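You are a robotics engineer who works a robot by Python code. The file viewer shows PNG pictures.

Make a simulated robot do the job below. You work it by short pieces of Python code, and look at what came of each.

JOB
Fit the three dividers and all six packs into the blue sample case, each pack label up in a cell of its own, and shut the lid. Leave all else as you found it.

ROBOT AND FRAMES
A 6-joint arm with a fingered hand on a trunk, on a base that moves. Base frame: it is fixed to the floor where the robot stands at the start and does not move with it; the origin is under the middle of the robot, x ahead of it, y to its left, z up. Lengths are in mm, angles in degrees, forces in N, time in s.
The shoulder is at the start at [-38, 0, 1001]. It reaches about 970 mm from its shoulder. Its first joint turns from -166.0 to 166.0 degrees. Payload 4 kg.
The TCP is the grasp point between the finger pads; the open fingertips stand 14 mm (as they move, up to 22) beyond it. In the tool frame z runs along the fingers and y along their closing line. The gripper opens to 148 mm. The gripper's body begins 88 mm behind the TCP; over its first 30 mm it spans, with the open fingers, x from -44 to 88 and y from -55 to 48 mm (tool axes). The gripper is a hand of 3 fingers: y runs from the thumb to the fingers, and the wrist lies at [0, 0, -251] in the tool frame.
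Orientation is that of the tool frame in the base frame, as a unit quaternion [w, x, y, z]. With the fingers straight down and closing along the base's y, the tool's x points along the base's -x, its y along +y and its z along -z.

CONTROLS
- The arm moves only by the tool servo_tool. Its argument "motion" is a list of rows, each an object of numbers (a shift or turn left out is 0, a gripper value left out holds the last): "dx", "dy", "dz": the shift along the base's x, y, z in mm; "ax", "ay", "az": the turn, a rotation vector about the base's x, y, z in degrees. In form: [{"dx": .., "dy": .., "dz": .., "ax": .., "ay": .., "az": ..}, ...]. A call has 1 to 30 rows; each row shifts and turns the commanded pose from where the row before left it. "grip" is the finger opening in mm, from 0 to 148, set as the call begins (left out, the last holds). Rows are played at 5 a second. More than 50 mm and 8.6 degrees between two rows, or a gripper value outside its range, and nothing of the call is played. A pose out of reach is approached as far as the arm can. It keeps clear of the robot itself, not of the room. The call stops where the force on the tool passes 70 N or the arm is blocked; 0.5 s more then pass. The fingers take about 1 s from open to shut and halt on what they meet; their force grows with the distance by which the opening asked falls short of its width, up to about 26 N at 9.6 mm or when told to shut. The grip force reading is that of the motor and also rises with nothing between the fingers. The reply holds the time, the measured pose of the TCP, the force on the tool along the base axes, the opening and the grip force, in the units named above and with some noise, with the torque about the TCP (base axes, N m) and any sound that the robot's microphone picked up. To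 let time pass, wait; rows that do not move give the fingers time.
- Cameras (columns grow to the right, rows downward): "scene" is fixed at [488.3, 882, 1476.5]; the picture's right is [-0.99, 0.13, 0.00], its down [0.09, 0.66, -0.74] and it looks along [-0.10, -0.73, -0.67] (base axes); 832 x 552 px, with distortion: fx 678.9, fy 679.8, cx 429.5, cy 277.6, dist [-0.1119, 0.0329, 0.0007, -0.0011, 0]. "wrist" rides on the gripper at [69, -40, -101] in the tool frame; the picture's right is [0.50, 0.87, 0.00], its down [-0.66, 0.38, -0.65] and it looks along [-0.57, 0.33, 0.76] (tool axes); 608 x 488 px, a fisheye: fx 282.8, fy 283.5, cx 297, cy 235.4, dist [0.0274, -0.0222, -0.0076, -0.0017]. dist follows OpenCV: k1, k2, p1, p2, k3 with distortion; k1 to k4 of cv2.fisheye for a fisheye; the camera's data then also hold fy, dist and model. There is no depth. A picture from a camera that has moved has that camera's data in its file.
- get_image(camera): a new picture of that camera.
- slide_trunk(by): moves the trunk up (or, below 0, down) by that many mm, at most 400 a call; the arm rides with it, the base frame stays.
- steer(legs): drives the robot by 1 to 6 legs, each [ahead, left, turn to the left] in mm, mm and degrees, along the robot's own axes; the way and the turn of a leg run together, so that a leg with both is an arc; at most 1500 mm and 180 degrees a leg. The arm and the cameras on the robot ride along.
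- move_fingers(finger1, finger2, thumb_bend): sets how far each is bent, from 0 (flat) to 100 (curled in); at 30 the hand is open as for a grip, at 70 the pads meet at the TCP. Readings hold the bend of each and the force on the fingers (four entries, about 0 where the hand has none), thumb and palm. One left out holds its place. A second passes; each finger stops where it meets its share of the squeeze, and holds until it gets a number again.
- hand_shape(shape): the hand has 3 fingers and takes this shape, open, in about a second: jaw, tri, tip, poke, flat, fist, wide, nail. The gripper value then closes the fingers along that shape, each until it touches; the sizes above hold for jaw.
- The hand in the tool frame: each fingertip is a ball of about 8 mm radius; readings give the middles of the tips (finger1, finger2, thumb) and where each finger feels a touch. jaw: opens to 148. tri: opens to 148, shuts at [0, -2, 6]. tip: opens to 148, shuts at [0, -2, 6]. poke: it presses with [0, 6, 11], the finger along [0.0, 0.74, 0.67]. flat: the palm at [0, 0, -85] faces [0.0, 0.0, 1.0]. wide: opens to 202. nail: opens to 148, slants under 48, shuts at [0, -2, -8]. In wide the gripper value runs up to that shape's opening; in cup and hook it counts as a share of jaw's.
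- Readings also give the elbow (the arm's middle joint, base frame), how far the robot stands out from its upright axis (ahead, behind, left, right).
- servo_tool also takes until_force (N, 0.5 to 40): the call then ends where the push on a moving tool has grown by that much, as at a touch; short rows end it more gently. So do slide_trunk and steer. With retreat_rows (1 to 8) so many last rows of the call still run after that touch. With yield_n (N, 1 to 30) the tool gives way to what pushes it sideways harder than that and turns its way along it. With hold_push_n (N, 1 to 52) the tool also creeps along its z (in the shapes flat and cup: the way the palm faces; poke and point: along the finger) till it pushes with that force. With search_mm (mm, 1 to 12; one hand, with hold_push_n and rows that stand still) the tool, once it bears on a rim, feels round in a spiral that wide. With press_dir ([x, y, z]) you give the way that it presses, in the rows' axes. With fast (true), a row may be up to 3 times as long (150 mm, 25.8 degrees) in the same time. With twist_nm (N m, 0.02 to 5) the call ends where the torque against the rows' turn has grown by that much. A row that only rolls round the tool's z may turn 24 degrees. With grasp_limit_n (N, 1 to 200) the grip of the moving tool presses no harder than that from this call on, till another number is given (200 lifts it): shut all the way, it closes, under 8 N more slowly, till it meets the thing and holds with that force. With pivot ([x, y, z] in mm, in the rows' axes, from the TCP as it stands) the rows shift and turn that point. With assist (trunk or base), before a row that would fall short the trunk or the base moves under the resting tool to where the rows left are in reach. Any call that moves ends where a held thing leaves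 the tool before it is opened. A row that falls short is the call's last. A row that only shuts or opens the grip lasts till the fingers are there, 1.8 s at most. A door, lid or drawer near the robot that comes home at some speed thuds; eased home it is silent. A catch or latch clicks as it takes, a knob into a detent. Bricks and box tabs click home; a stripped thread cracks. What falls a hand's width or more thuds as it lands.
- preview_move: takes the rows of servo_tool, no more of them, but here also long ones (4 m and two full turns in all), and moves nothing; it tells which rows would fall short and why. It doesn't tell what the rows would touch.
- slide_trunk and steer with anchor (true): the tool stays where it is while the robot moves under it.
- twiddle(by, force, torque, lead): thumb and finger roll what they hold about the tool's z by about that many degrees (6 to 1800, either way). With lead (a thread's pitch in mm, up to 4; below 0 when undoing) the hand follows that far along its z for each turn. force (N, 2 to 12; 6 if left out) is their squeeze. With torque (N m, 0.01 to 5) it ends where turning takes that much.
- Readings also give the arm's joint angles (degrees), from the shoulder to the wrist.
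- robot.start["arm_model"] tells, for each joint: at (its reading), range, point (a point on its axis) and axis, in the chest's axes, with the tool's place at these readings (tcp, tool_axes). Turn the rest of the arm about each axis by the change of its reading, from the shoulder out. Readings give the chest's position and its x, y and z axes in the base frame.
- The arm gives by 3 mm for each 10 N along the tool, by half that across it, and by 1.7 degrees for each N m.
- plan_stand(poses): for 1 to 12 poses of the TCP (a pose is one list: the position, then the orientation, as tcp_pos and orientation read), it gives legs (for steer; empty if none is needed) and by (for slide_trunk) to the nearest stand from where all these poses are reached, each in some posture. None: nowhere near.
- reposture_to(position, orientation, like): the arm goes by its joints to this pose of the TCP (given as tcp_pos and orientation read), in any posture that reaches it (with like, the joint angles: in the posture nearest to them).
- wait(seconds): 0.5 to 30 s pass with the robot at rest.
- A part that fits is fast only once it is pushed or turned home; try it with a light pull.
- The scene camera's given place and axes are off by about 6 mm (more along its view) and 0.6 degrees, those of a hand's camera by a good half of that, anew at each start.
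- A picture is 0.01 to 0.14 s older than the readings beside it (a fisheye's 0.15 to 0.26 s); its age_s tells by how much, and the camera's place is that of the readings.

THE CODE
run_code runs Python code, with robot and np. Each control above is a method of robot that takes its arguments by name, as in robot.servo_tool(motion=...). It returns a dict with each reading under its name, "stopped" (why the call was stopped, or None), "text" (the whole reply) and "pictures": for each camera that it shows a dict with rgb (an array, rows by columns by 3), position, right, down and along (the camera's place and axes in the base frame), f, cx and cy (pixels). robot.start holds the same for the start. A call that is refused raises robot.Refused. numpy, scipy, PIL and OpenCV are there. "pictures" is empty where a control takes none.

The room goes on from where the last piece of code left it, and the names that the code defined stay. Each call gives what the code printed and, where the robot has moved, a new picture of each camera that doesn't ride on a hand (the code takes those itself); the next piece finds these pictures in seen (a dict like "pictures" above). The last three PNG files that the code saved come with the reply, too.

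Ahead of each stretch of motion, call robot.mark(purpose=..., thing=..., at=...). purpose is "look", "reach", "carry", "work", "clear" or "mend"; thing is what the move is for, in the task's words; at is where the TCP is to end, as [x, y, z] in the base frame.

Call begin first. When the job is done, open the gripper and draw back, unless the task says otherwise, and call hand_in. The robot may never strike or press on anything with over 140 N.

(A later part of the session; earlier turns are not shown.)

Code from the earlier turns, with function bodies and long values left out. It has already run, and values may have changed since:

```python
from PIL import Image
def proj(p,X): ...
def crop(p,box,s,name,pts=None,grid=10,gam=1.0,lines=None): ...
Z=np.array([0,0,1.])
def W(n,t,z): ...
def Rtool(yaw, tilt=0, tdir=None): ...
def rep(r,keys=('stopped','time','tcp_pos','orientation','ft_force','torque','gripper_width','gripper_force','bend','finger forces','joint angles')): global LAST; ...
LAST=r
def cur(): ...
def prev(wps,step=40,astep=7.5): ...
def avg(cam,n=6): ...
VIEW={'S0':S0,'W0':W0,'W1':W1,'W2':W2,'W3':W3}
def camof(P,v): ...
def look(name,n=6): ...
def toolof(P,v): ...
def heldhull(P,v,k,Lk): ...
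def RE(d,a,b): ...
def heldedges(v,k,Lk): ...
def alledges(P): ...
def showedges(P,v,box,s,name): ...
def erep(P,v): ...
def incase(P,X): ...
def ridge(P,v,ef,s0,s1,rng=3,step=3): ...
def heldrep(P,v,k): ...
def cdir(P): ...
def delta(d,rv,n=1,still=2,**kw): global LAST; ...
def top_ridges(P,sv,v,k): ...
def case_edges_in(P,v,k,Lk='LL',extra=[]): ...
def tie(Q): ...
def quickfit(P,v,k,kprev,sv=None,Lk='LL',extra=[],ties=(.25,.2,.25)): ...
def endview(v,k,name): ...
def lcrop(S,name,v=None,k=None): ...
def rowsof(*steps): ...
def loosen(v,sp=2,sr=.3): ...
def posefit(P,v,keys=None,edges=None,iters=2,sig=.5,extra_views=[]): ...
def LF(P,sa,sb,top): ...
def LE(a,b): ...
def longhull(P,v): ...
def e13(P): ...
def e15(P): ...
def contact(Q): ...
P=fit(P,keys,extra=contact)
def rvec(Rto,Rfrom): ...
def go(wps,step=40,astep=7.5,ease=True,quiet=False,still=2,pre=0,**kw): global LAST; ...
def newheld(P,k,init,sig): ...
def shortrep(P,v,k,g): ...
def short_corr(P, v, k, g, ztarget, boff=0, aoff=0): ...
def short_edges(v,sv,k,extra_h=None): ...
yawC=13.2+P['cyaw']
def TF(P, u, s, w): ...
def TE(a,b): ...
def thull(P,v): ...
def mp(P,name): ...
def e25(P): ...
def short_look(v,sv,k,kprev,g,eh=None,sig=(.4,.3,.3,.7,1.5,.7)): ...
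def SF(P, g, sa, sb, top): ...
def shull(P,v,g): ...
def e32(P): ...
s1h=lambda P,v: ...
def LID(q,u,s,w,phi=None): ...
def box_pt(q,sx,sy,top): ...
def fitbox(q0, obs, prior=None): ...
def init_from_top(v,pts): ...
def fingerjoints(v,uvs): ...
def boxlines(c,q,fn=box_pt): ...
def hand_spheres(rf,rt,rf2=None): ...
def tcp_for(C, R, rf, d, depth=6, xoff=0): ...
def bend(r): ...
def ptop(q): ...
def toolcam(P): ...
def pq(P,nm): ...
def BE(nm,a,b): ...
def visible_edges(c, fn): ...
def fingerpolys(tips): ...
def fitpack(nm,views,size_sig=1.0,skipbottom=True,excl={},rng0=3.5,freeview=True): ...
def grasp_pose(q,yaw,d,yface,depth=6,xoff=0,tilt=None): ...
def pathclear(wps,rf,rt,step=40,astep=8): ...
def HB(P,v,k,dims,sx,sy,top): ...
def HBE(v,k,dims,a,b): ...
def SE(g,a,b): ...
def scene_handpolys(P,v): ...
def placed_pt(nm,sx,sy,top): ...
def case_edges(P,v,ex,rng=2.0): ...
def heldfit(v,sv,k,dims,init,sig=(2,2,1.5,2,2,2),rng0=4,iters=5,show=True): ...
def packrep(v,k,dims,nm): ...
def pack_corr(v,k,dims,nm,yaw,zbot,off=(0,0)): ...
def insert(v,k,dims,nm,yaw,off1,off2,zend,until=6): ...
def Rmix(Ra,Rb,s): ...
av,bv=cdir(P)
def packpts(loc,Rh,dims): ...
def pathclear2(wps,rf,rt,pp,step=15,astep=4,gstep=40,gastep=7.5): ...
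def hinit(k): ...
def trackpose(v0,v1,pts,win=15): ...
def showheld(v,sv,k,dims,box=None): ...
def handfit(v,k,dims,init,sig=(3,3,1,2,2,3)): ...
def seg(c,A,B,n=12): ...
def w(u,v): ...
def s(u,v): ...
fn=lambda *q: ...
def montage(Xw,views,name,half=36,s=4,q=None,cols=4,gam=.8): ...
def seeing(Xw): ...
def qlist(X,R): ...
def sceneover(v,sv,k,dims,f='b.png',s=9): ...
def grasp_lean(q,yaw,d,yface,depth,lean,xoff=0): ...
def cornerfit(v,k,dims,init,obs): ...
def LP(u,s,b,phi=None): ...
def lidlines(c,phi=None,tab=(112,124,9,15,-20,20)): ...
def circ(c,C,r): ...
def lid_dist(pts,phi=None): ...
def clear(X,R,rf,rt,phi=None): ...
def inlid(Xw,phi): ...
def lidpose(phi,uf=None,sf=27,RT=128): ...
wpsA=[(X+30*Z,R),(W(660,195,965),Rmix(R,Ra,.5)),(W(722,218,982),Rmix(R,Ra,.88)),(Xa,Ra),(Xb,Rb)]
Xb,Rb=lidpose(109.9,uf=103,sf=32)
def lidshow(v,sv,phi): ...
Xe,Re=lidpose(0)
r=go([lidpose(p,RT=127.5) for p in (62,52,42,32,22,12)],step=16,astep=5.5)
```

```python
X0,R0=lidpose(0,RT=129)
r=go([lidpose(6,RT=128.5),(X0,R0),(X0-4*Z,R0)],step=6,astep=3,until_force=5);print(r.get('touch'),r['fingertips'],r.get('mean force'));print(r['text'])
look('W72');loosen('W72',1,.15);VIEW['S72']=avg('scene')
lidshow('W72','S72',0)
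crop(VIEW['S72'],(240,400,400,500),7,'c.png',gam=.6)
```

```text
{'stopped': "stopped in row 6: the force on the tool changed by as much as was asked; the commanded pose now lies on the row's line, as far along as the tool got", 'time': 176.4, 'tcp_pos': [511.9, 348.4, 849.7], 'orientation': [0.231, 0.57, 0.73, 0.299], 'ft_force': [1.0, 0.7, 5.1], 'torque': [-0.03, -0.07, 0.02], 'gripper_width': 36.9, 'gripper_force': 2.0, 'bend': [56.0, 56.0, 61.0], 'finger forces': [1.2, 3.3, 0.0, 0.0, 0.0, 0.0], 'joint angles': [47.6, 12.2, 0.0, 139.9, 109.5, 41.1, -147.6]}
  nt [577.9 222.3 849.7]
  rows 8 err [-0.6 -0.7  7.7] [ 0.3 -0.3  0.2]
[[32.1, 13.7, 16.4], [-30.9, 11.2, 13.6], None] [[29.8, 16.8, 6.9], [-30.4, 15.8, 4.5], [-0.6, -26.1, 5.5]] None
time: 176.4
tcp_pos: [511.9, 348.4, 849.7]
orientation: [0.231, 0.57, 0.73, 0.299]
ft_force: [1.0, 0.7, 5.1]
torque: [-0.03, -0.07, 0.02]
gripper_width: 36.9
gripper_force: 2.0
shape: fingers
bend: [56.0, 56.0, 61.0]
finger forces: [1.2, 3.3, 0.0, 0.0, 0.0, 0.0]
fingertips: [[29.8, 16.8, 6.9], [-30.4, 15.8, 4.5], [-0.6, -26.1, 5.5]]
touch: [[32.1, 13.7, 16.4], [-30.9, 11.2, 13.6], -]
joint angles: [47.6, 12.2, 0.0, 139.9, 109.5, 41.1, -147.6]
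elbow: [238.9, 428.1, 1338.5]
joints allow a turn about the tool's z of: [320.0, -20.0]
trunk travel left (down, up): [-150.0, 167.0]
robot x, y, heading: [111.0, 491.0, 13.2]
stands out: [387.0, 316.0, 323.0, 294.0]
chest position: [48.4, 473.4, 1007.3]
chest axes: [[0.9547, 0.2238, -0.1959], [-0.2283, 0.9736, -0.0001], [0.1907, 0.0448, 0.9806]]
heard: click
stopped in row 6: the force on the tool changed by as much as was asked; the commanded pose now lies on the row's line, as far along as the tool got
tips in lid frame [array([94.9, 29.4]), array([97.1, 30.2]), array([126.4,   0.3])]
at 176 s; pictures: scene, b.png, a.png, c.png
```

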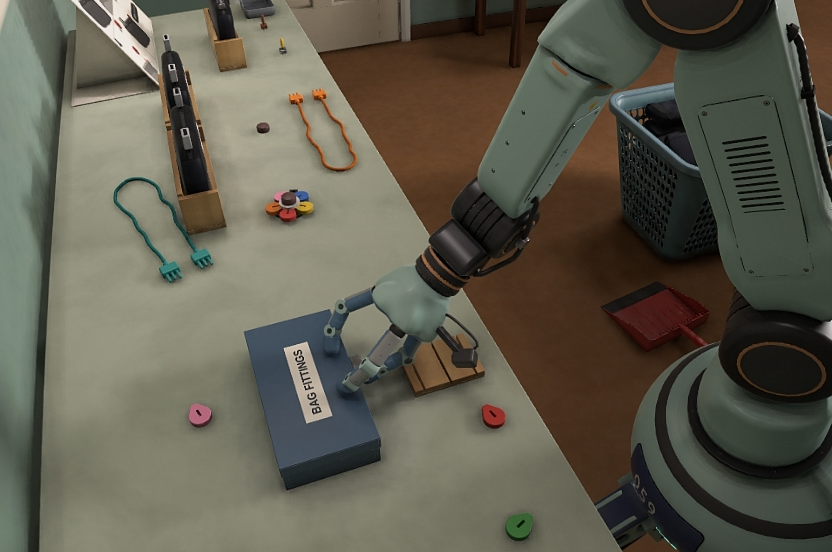

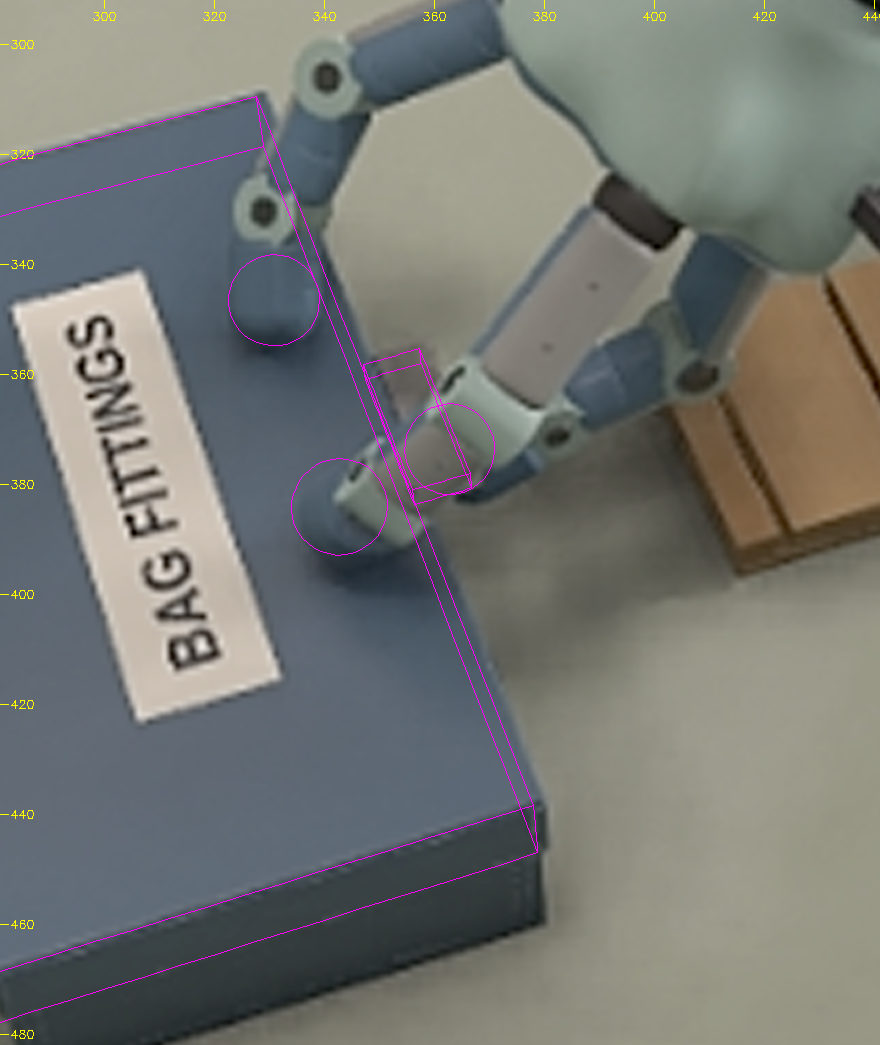

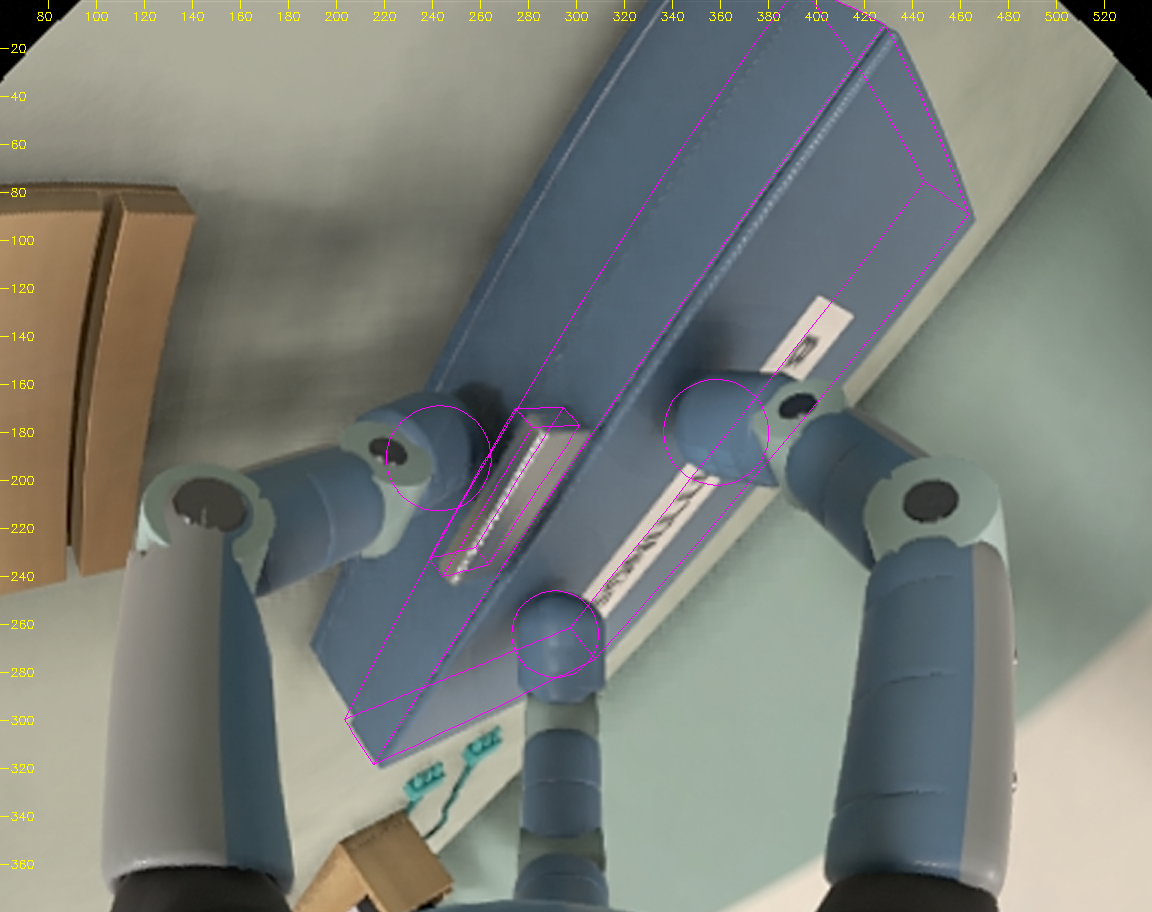

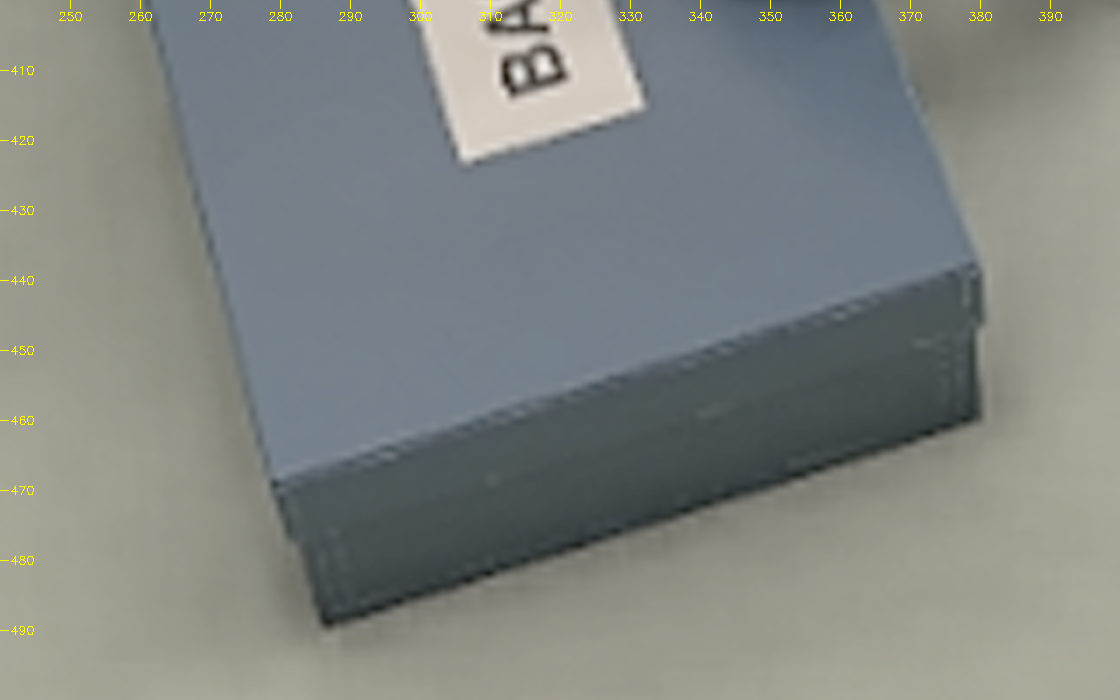

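```python
X,R=cur();Rf=Rtool(yawC,8,yawC);Xf=W(545,270,1000)
w1=[(X+2*Z-5*av,R),(X+5*Z-19*av,R),(X+50*Z-26*av,Rmix(R,Rf,.15))]
prev(w1+[(Xf,Rf)],20)
robot.mark(purpose='clear',thing='lid of the sample case',at=Xf.tolist())
r=go(w1,step=12,still=0);print(r['text'][-80:],r.get('touch'))
if not r['stopped']:
    r=go([(Xf,Rf)],step=28,astep=6,grip=148);print(r['text'][-80:])
VIEW['S73']=avg('scene');look('W73')
crop(VIEW['W73'],(0,0,608,488),1.8,'a.png',grid=50)
Image.fromarray(np.hstack([np.clip(VIEW[k]['rgb'],0,255).astype(np.uint8)[:, :640] for k in ('S0','S73')])).save('b.png')
```

```text
every row is in reach
fingertips at the last pose, as now bent (base frame): [[479.0, 422.0, 994.0], [493.0, 363.0, 996.0], [445.0, 382.0, 989.0]]
{'stopped': 'stopped in row 3: the held thing left the tool; the commanded pose is now the measured one', 'time': 177.3, 'tcp_pos': [506.3, 347.7, 851.3], 'orientation': [0.23, 0.57, 0.73, 0.298], 'ft_force': [-1.0, 0.3, -0.4], 'torque': [-0.03, 0.0, -0.01], 'gripper_width': 36.5, 'gripper_force': 0.1, 'bend': [56.0, 56.0, 61.0], 'finger forces': [0.0, 0.0, 0.0, 0.0, 0.0, 0.0], 'joint angles': [48.4, 11.5, 0.0, 140.5, 108.3, 41.3, -147.1]}
  nt [572.3 222.9 851.3]
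  rows 7 err [ 19.6   5.6 -48.4] [ 1.3 -5.1  0. ]
 row 3: the held thing left the tool; the commanded pose is now the measured one None
at 177 s; pictures: scene, a.png, b.png
```

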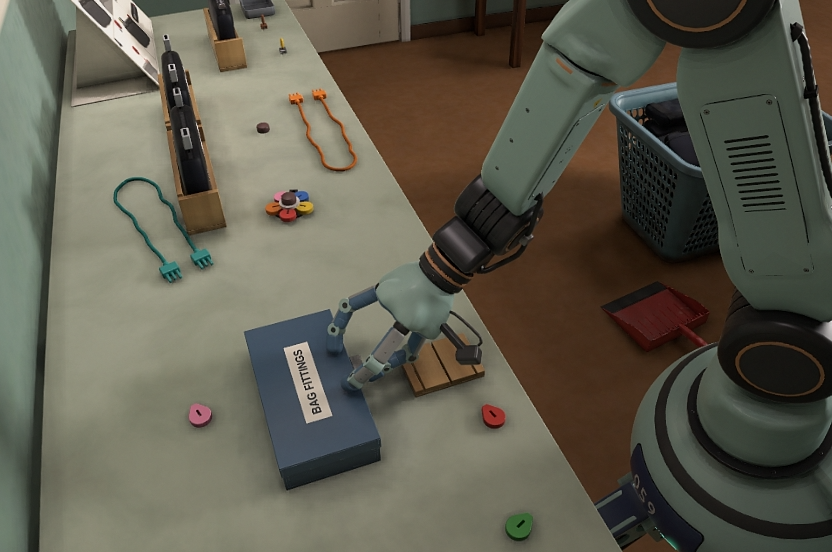

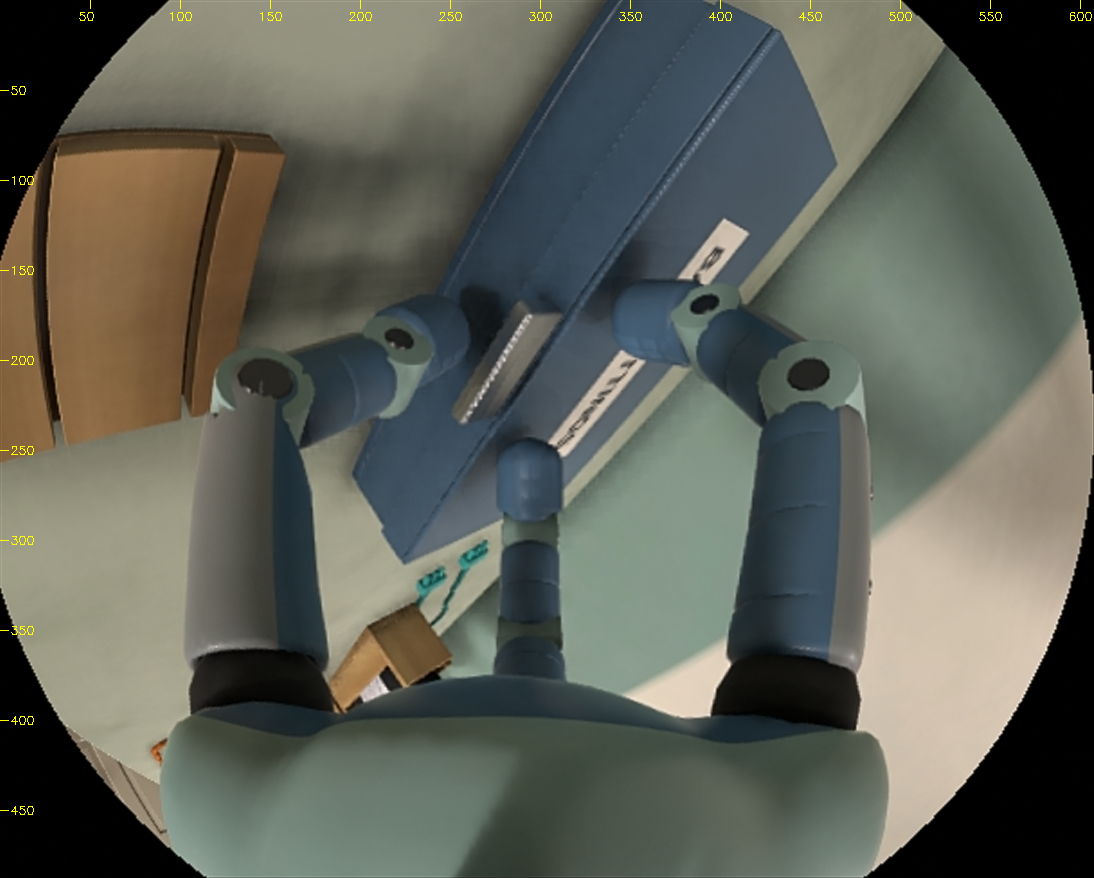

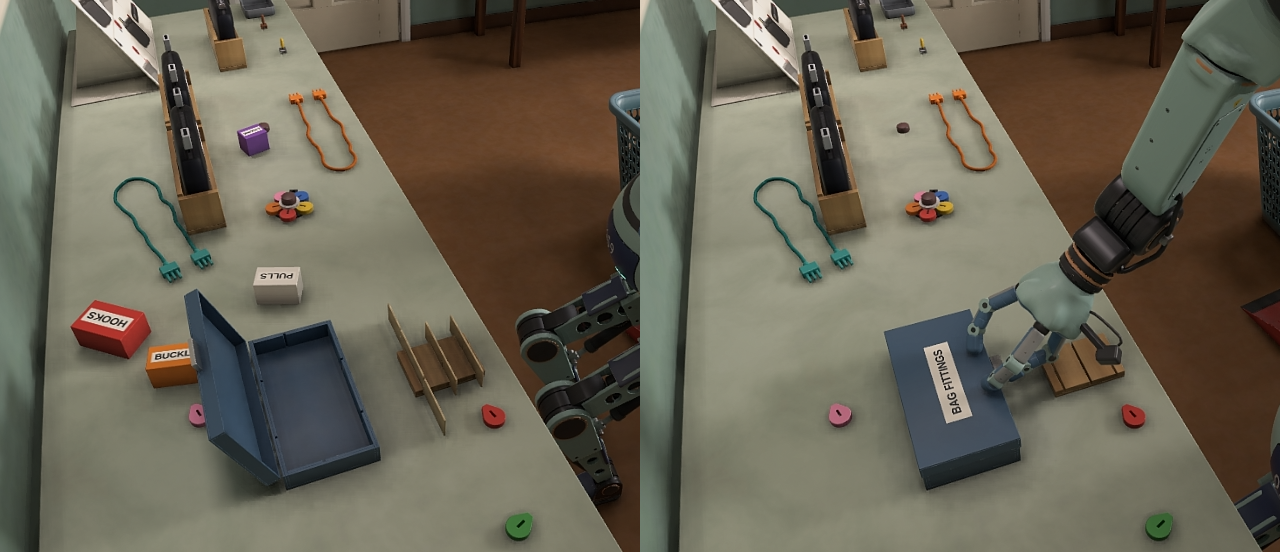

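```python
r=go(w1[1:],step=14,still=0);print(r.get('touch'))
if not r['stopped']:
    r=go([(Xf,Rf)],step=28,astep=6,grip=148);print(r['text'][-80:])
VIEW['S74']=avg('scene');look('W74')
crop(VIEW['W74'],(0,0,608,488),1.8,'a.png',grid=50)
crop(VIEW['S74'],(220,290,420,500),5,'b.png',gam=.7,grid=20)
```

```text
{'stopped': None, 'time': 179.0, 'tcp_pos': [486.9, 342.9, 899.6], 'orientation': [0.206, 0.58, 0.742, 0.263], 'ft_force': [-0.8, -0.3, -0.3], 'torque': [0.04, -0.01, -0.01], 'gripper_width': 36.5, 'gripper_force': 0.1, 'bend': [56.0, 56.0, 61.0], 'finger forces': [0.0, 0.0, 0.0, 0.0, 0.1, 0.1], 'joint angles': [50.7, 1.3, 0.0, 138.7, 86.1, 37.1, -123.8]}
  nt [552.3 222.7 899.6]
  rows 6 err [ 0.2  0.8 -0.1] [-0.2 -0.2 -0.1]
None
{'stopped': None, 'time': 181.0, 'tcp_pos': [469.2, 386.0, 1000.6], 'orientation': [0.042, 0.615, 0.785, 0.058], 'ft_force': [-0.1, 0.7, -1.4], 'torque': [-0.02, -0.01, 0.02], 'gripper_width': 147.2, 'gripper_force': 0.1, 'bend': [30.0, 30.0, 30.0], 'finger forces': [0.0, 0.0, 0.0, 0.0, 0.1, 0.0], 'joint angles': [33.9, -8.0, 0.0, 115.7, 13.1, 56.9, -40.3]}
  nt [ 544.9  268.7 1000.6]
  rows 9 err [ 0.3 -1.3  0.6] [ 0.3 -0.1 -0.1]
s: [[0.9547, 0.2238, -0.1961], [-0.2282, 0.9736, 0.0], [0.1909, 0.0448, 0.9806]]
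at 181 s; pictures: scene, a.png, b.png
```

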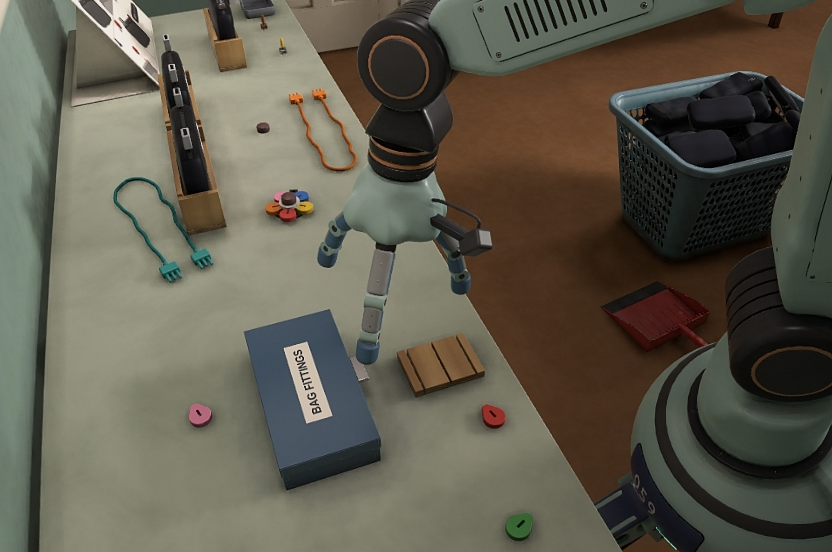

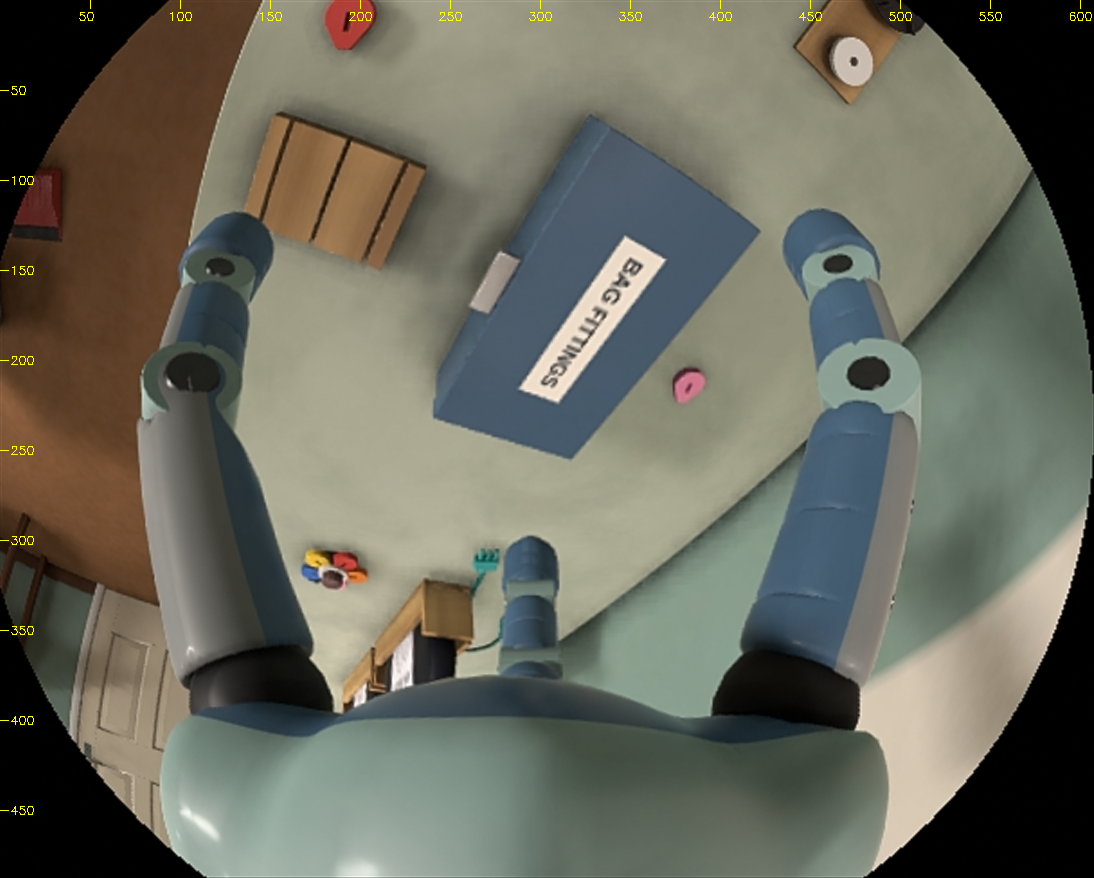

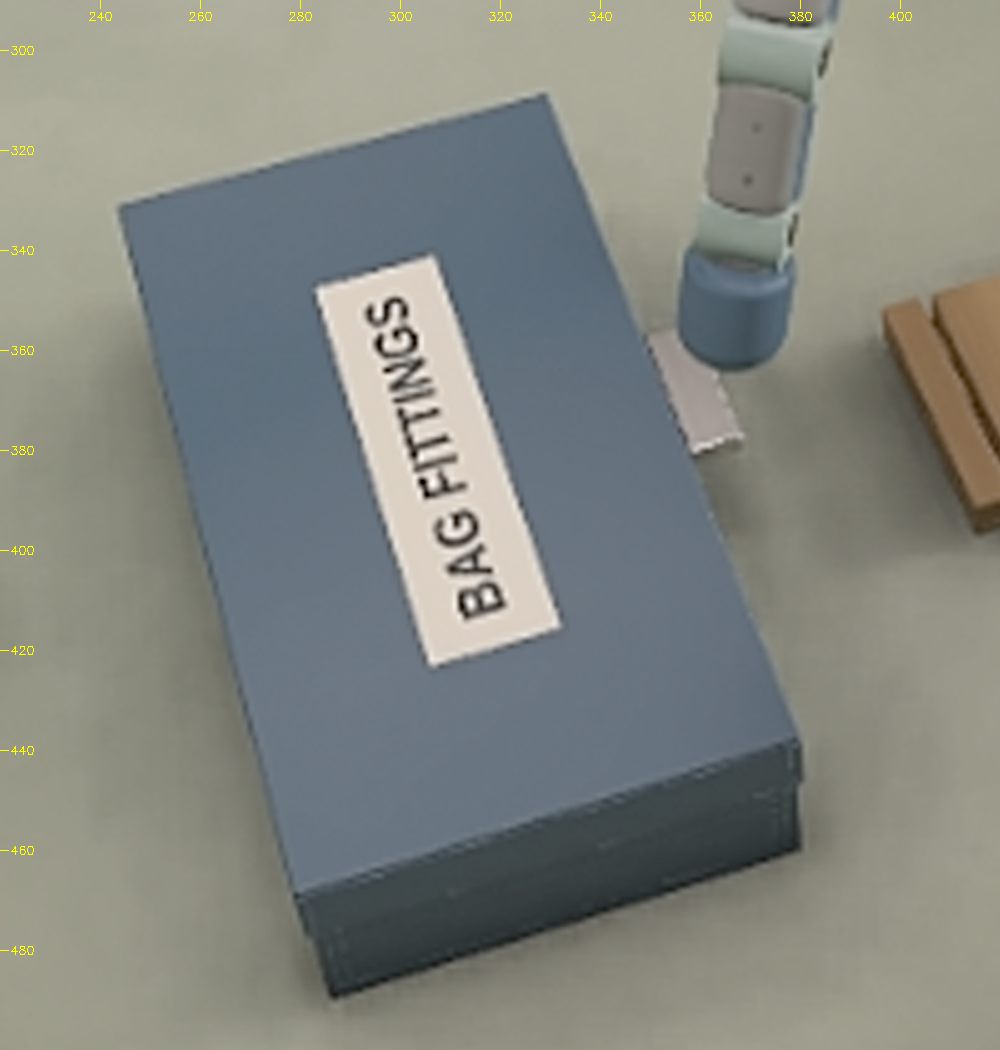

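Request:
hand_in()

```text
Handed in.
```

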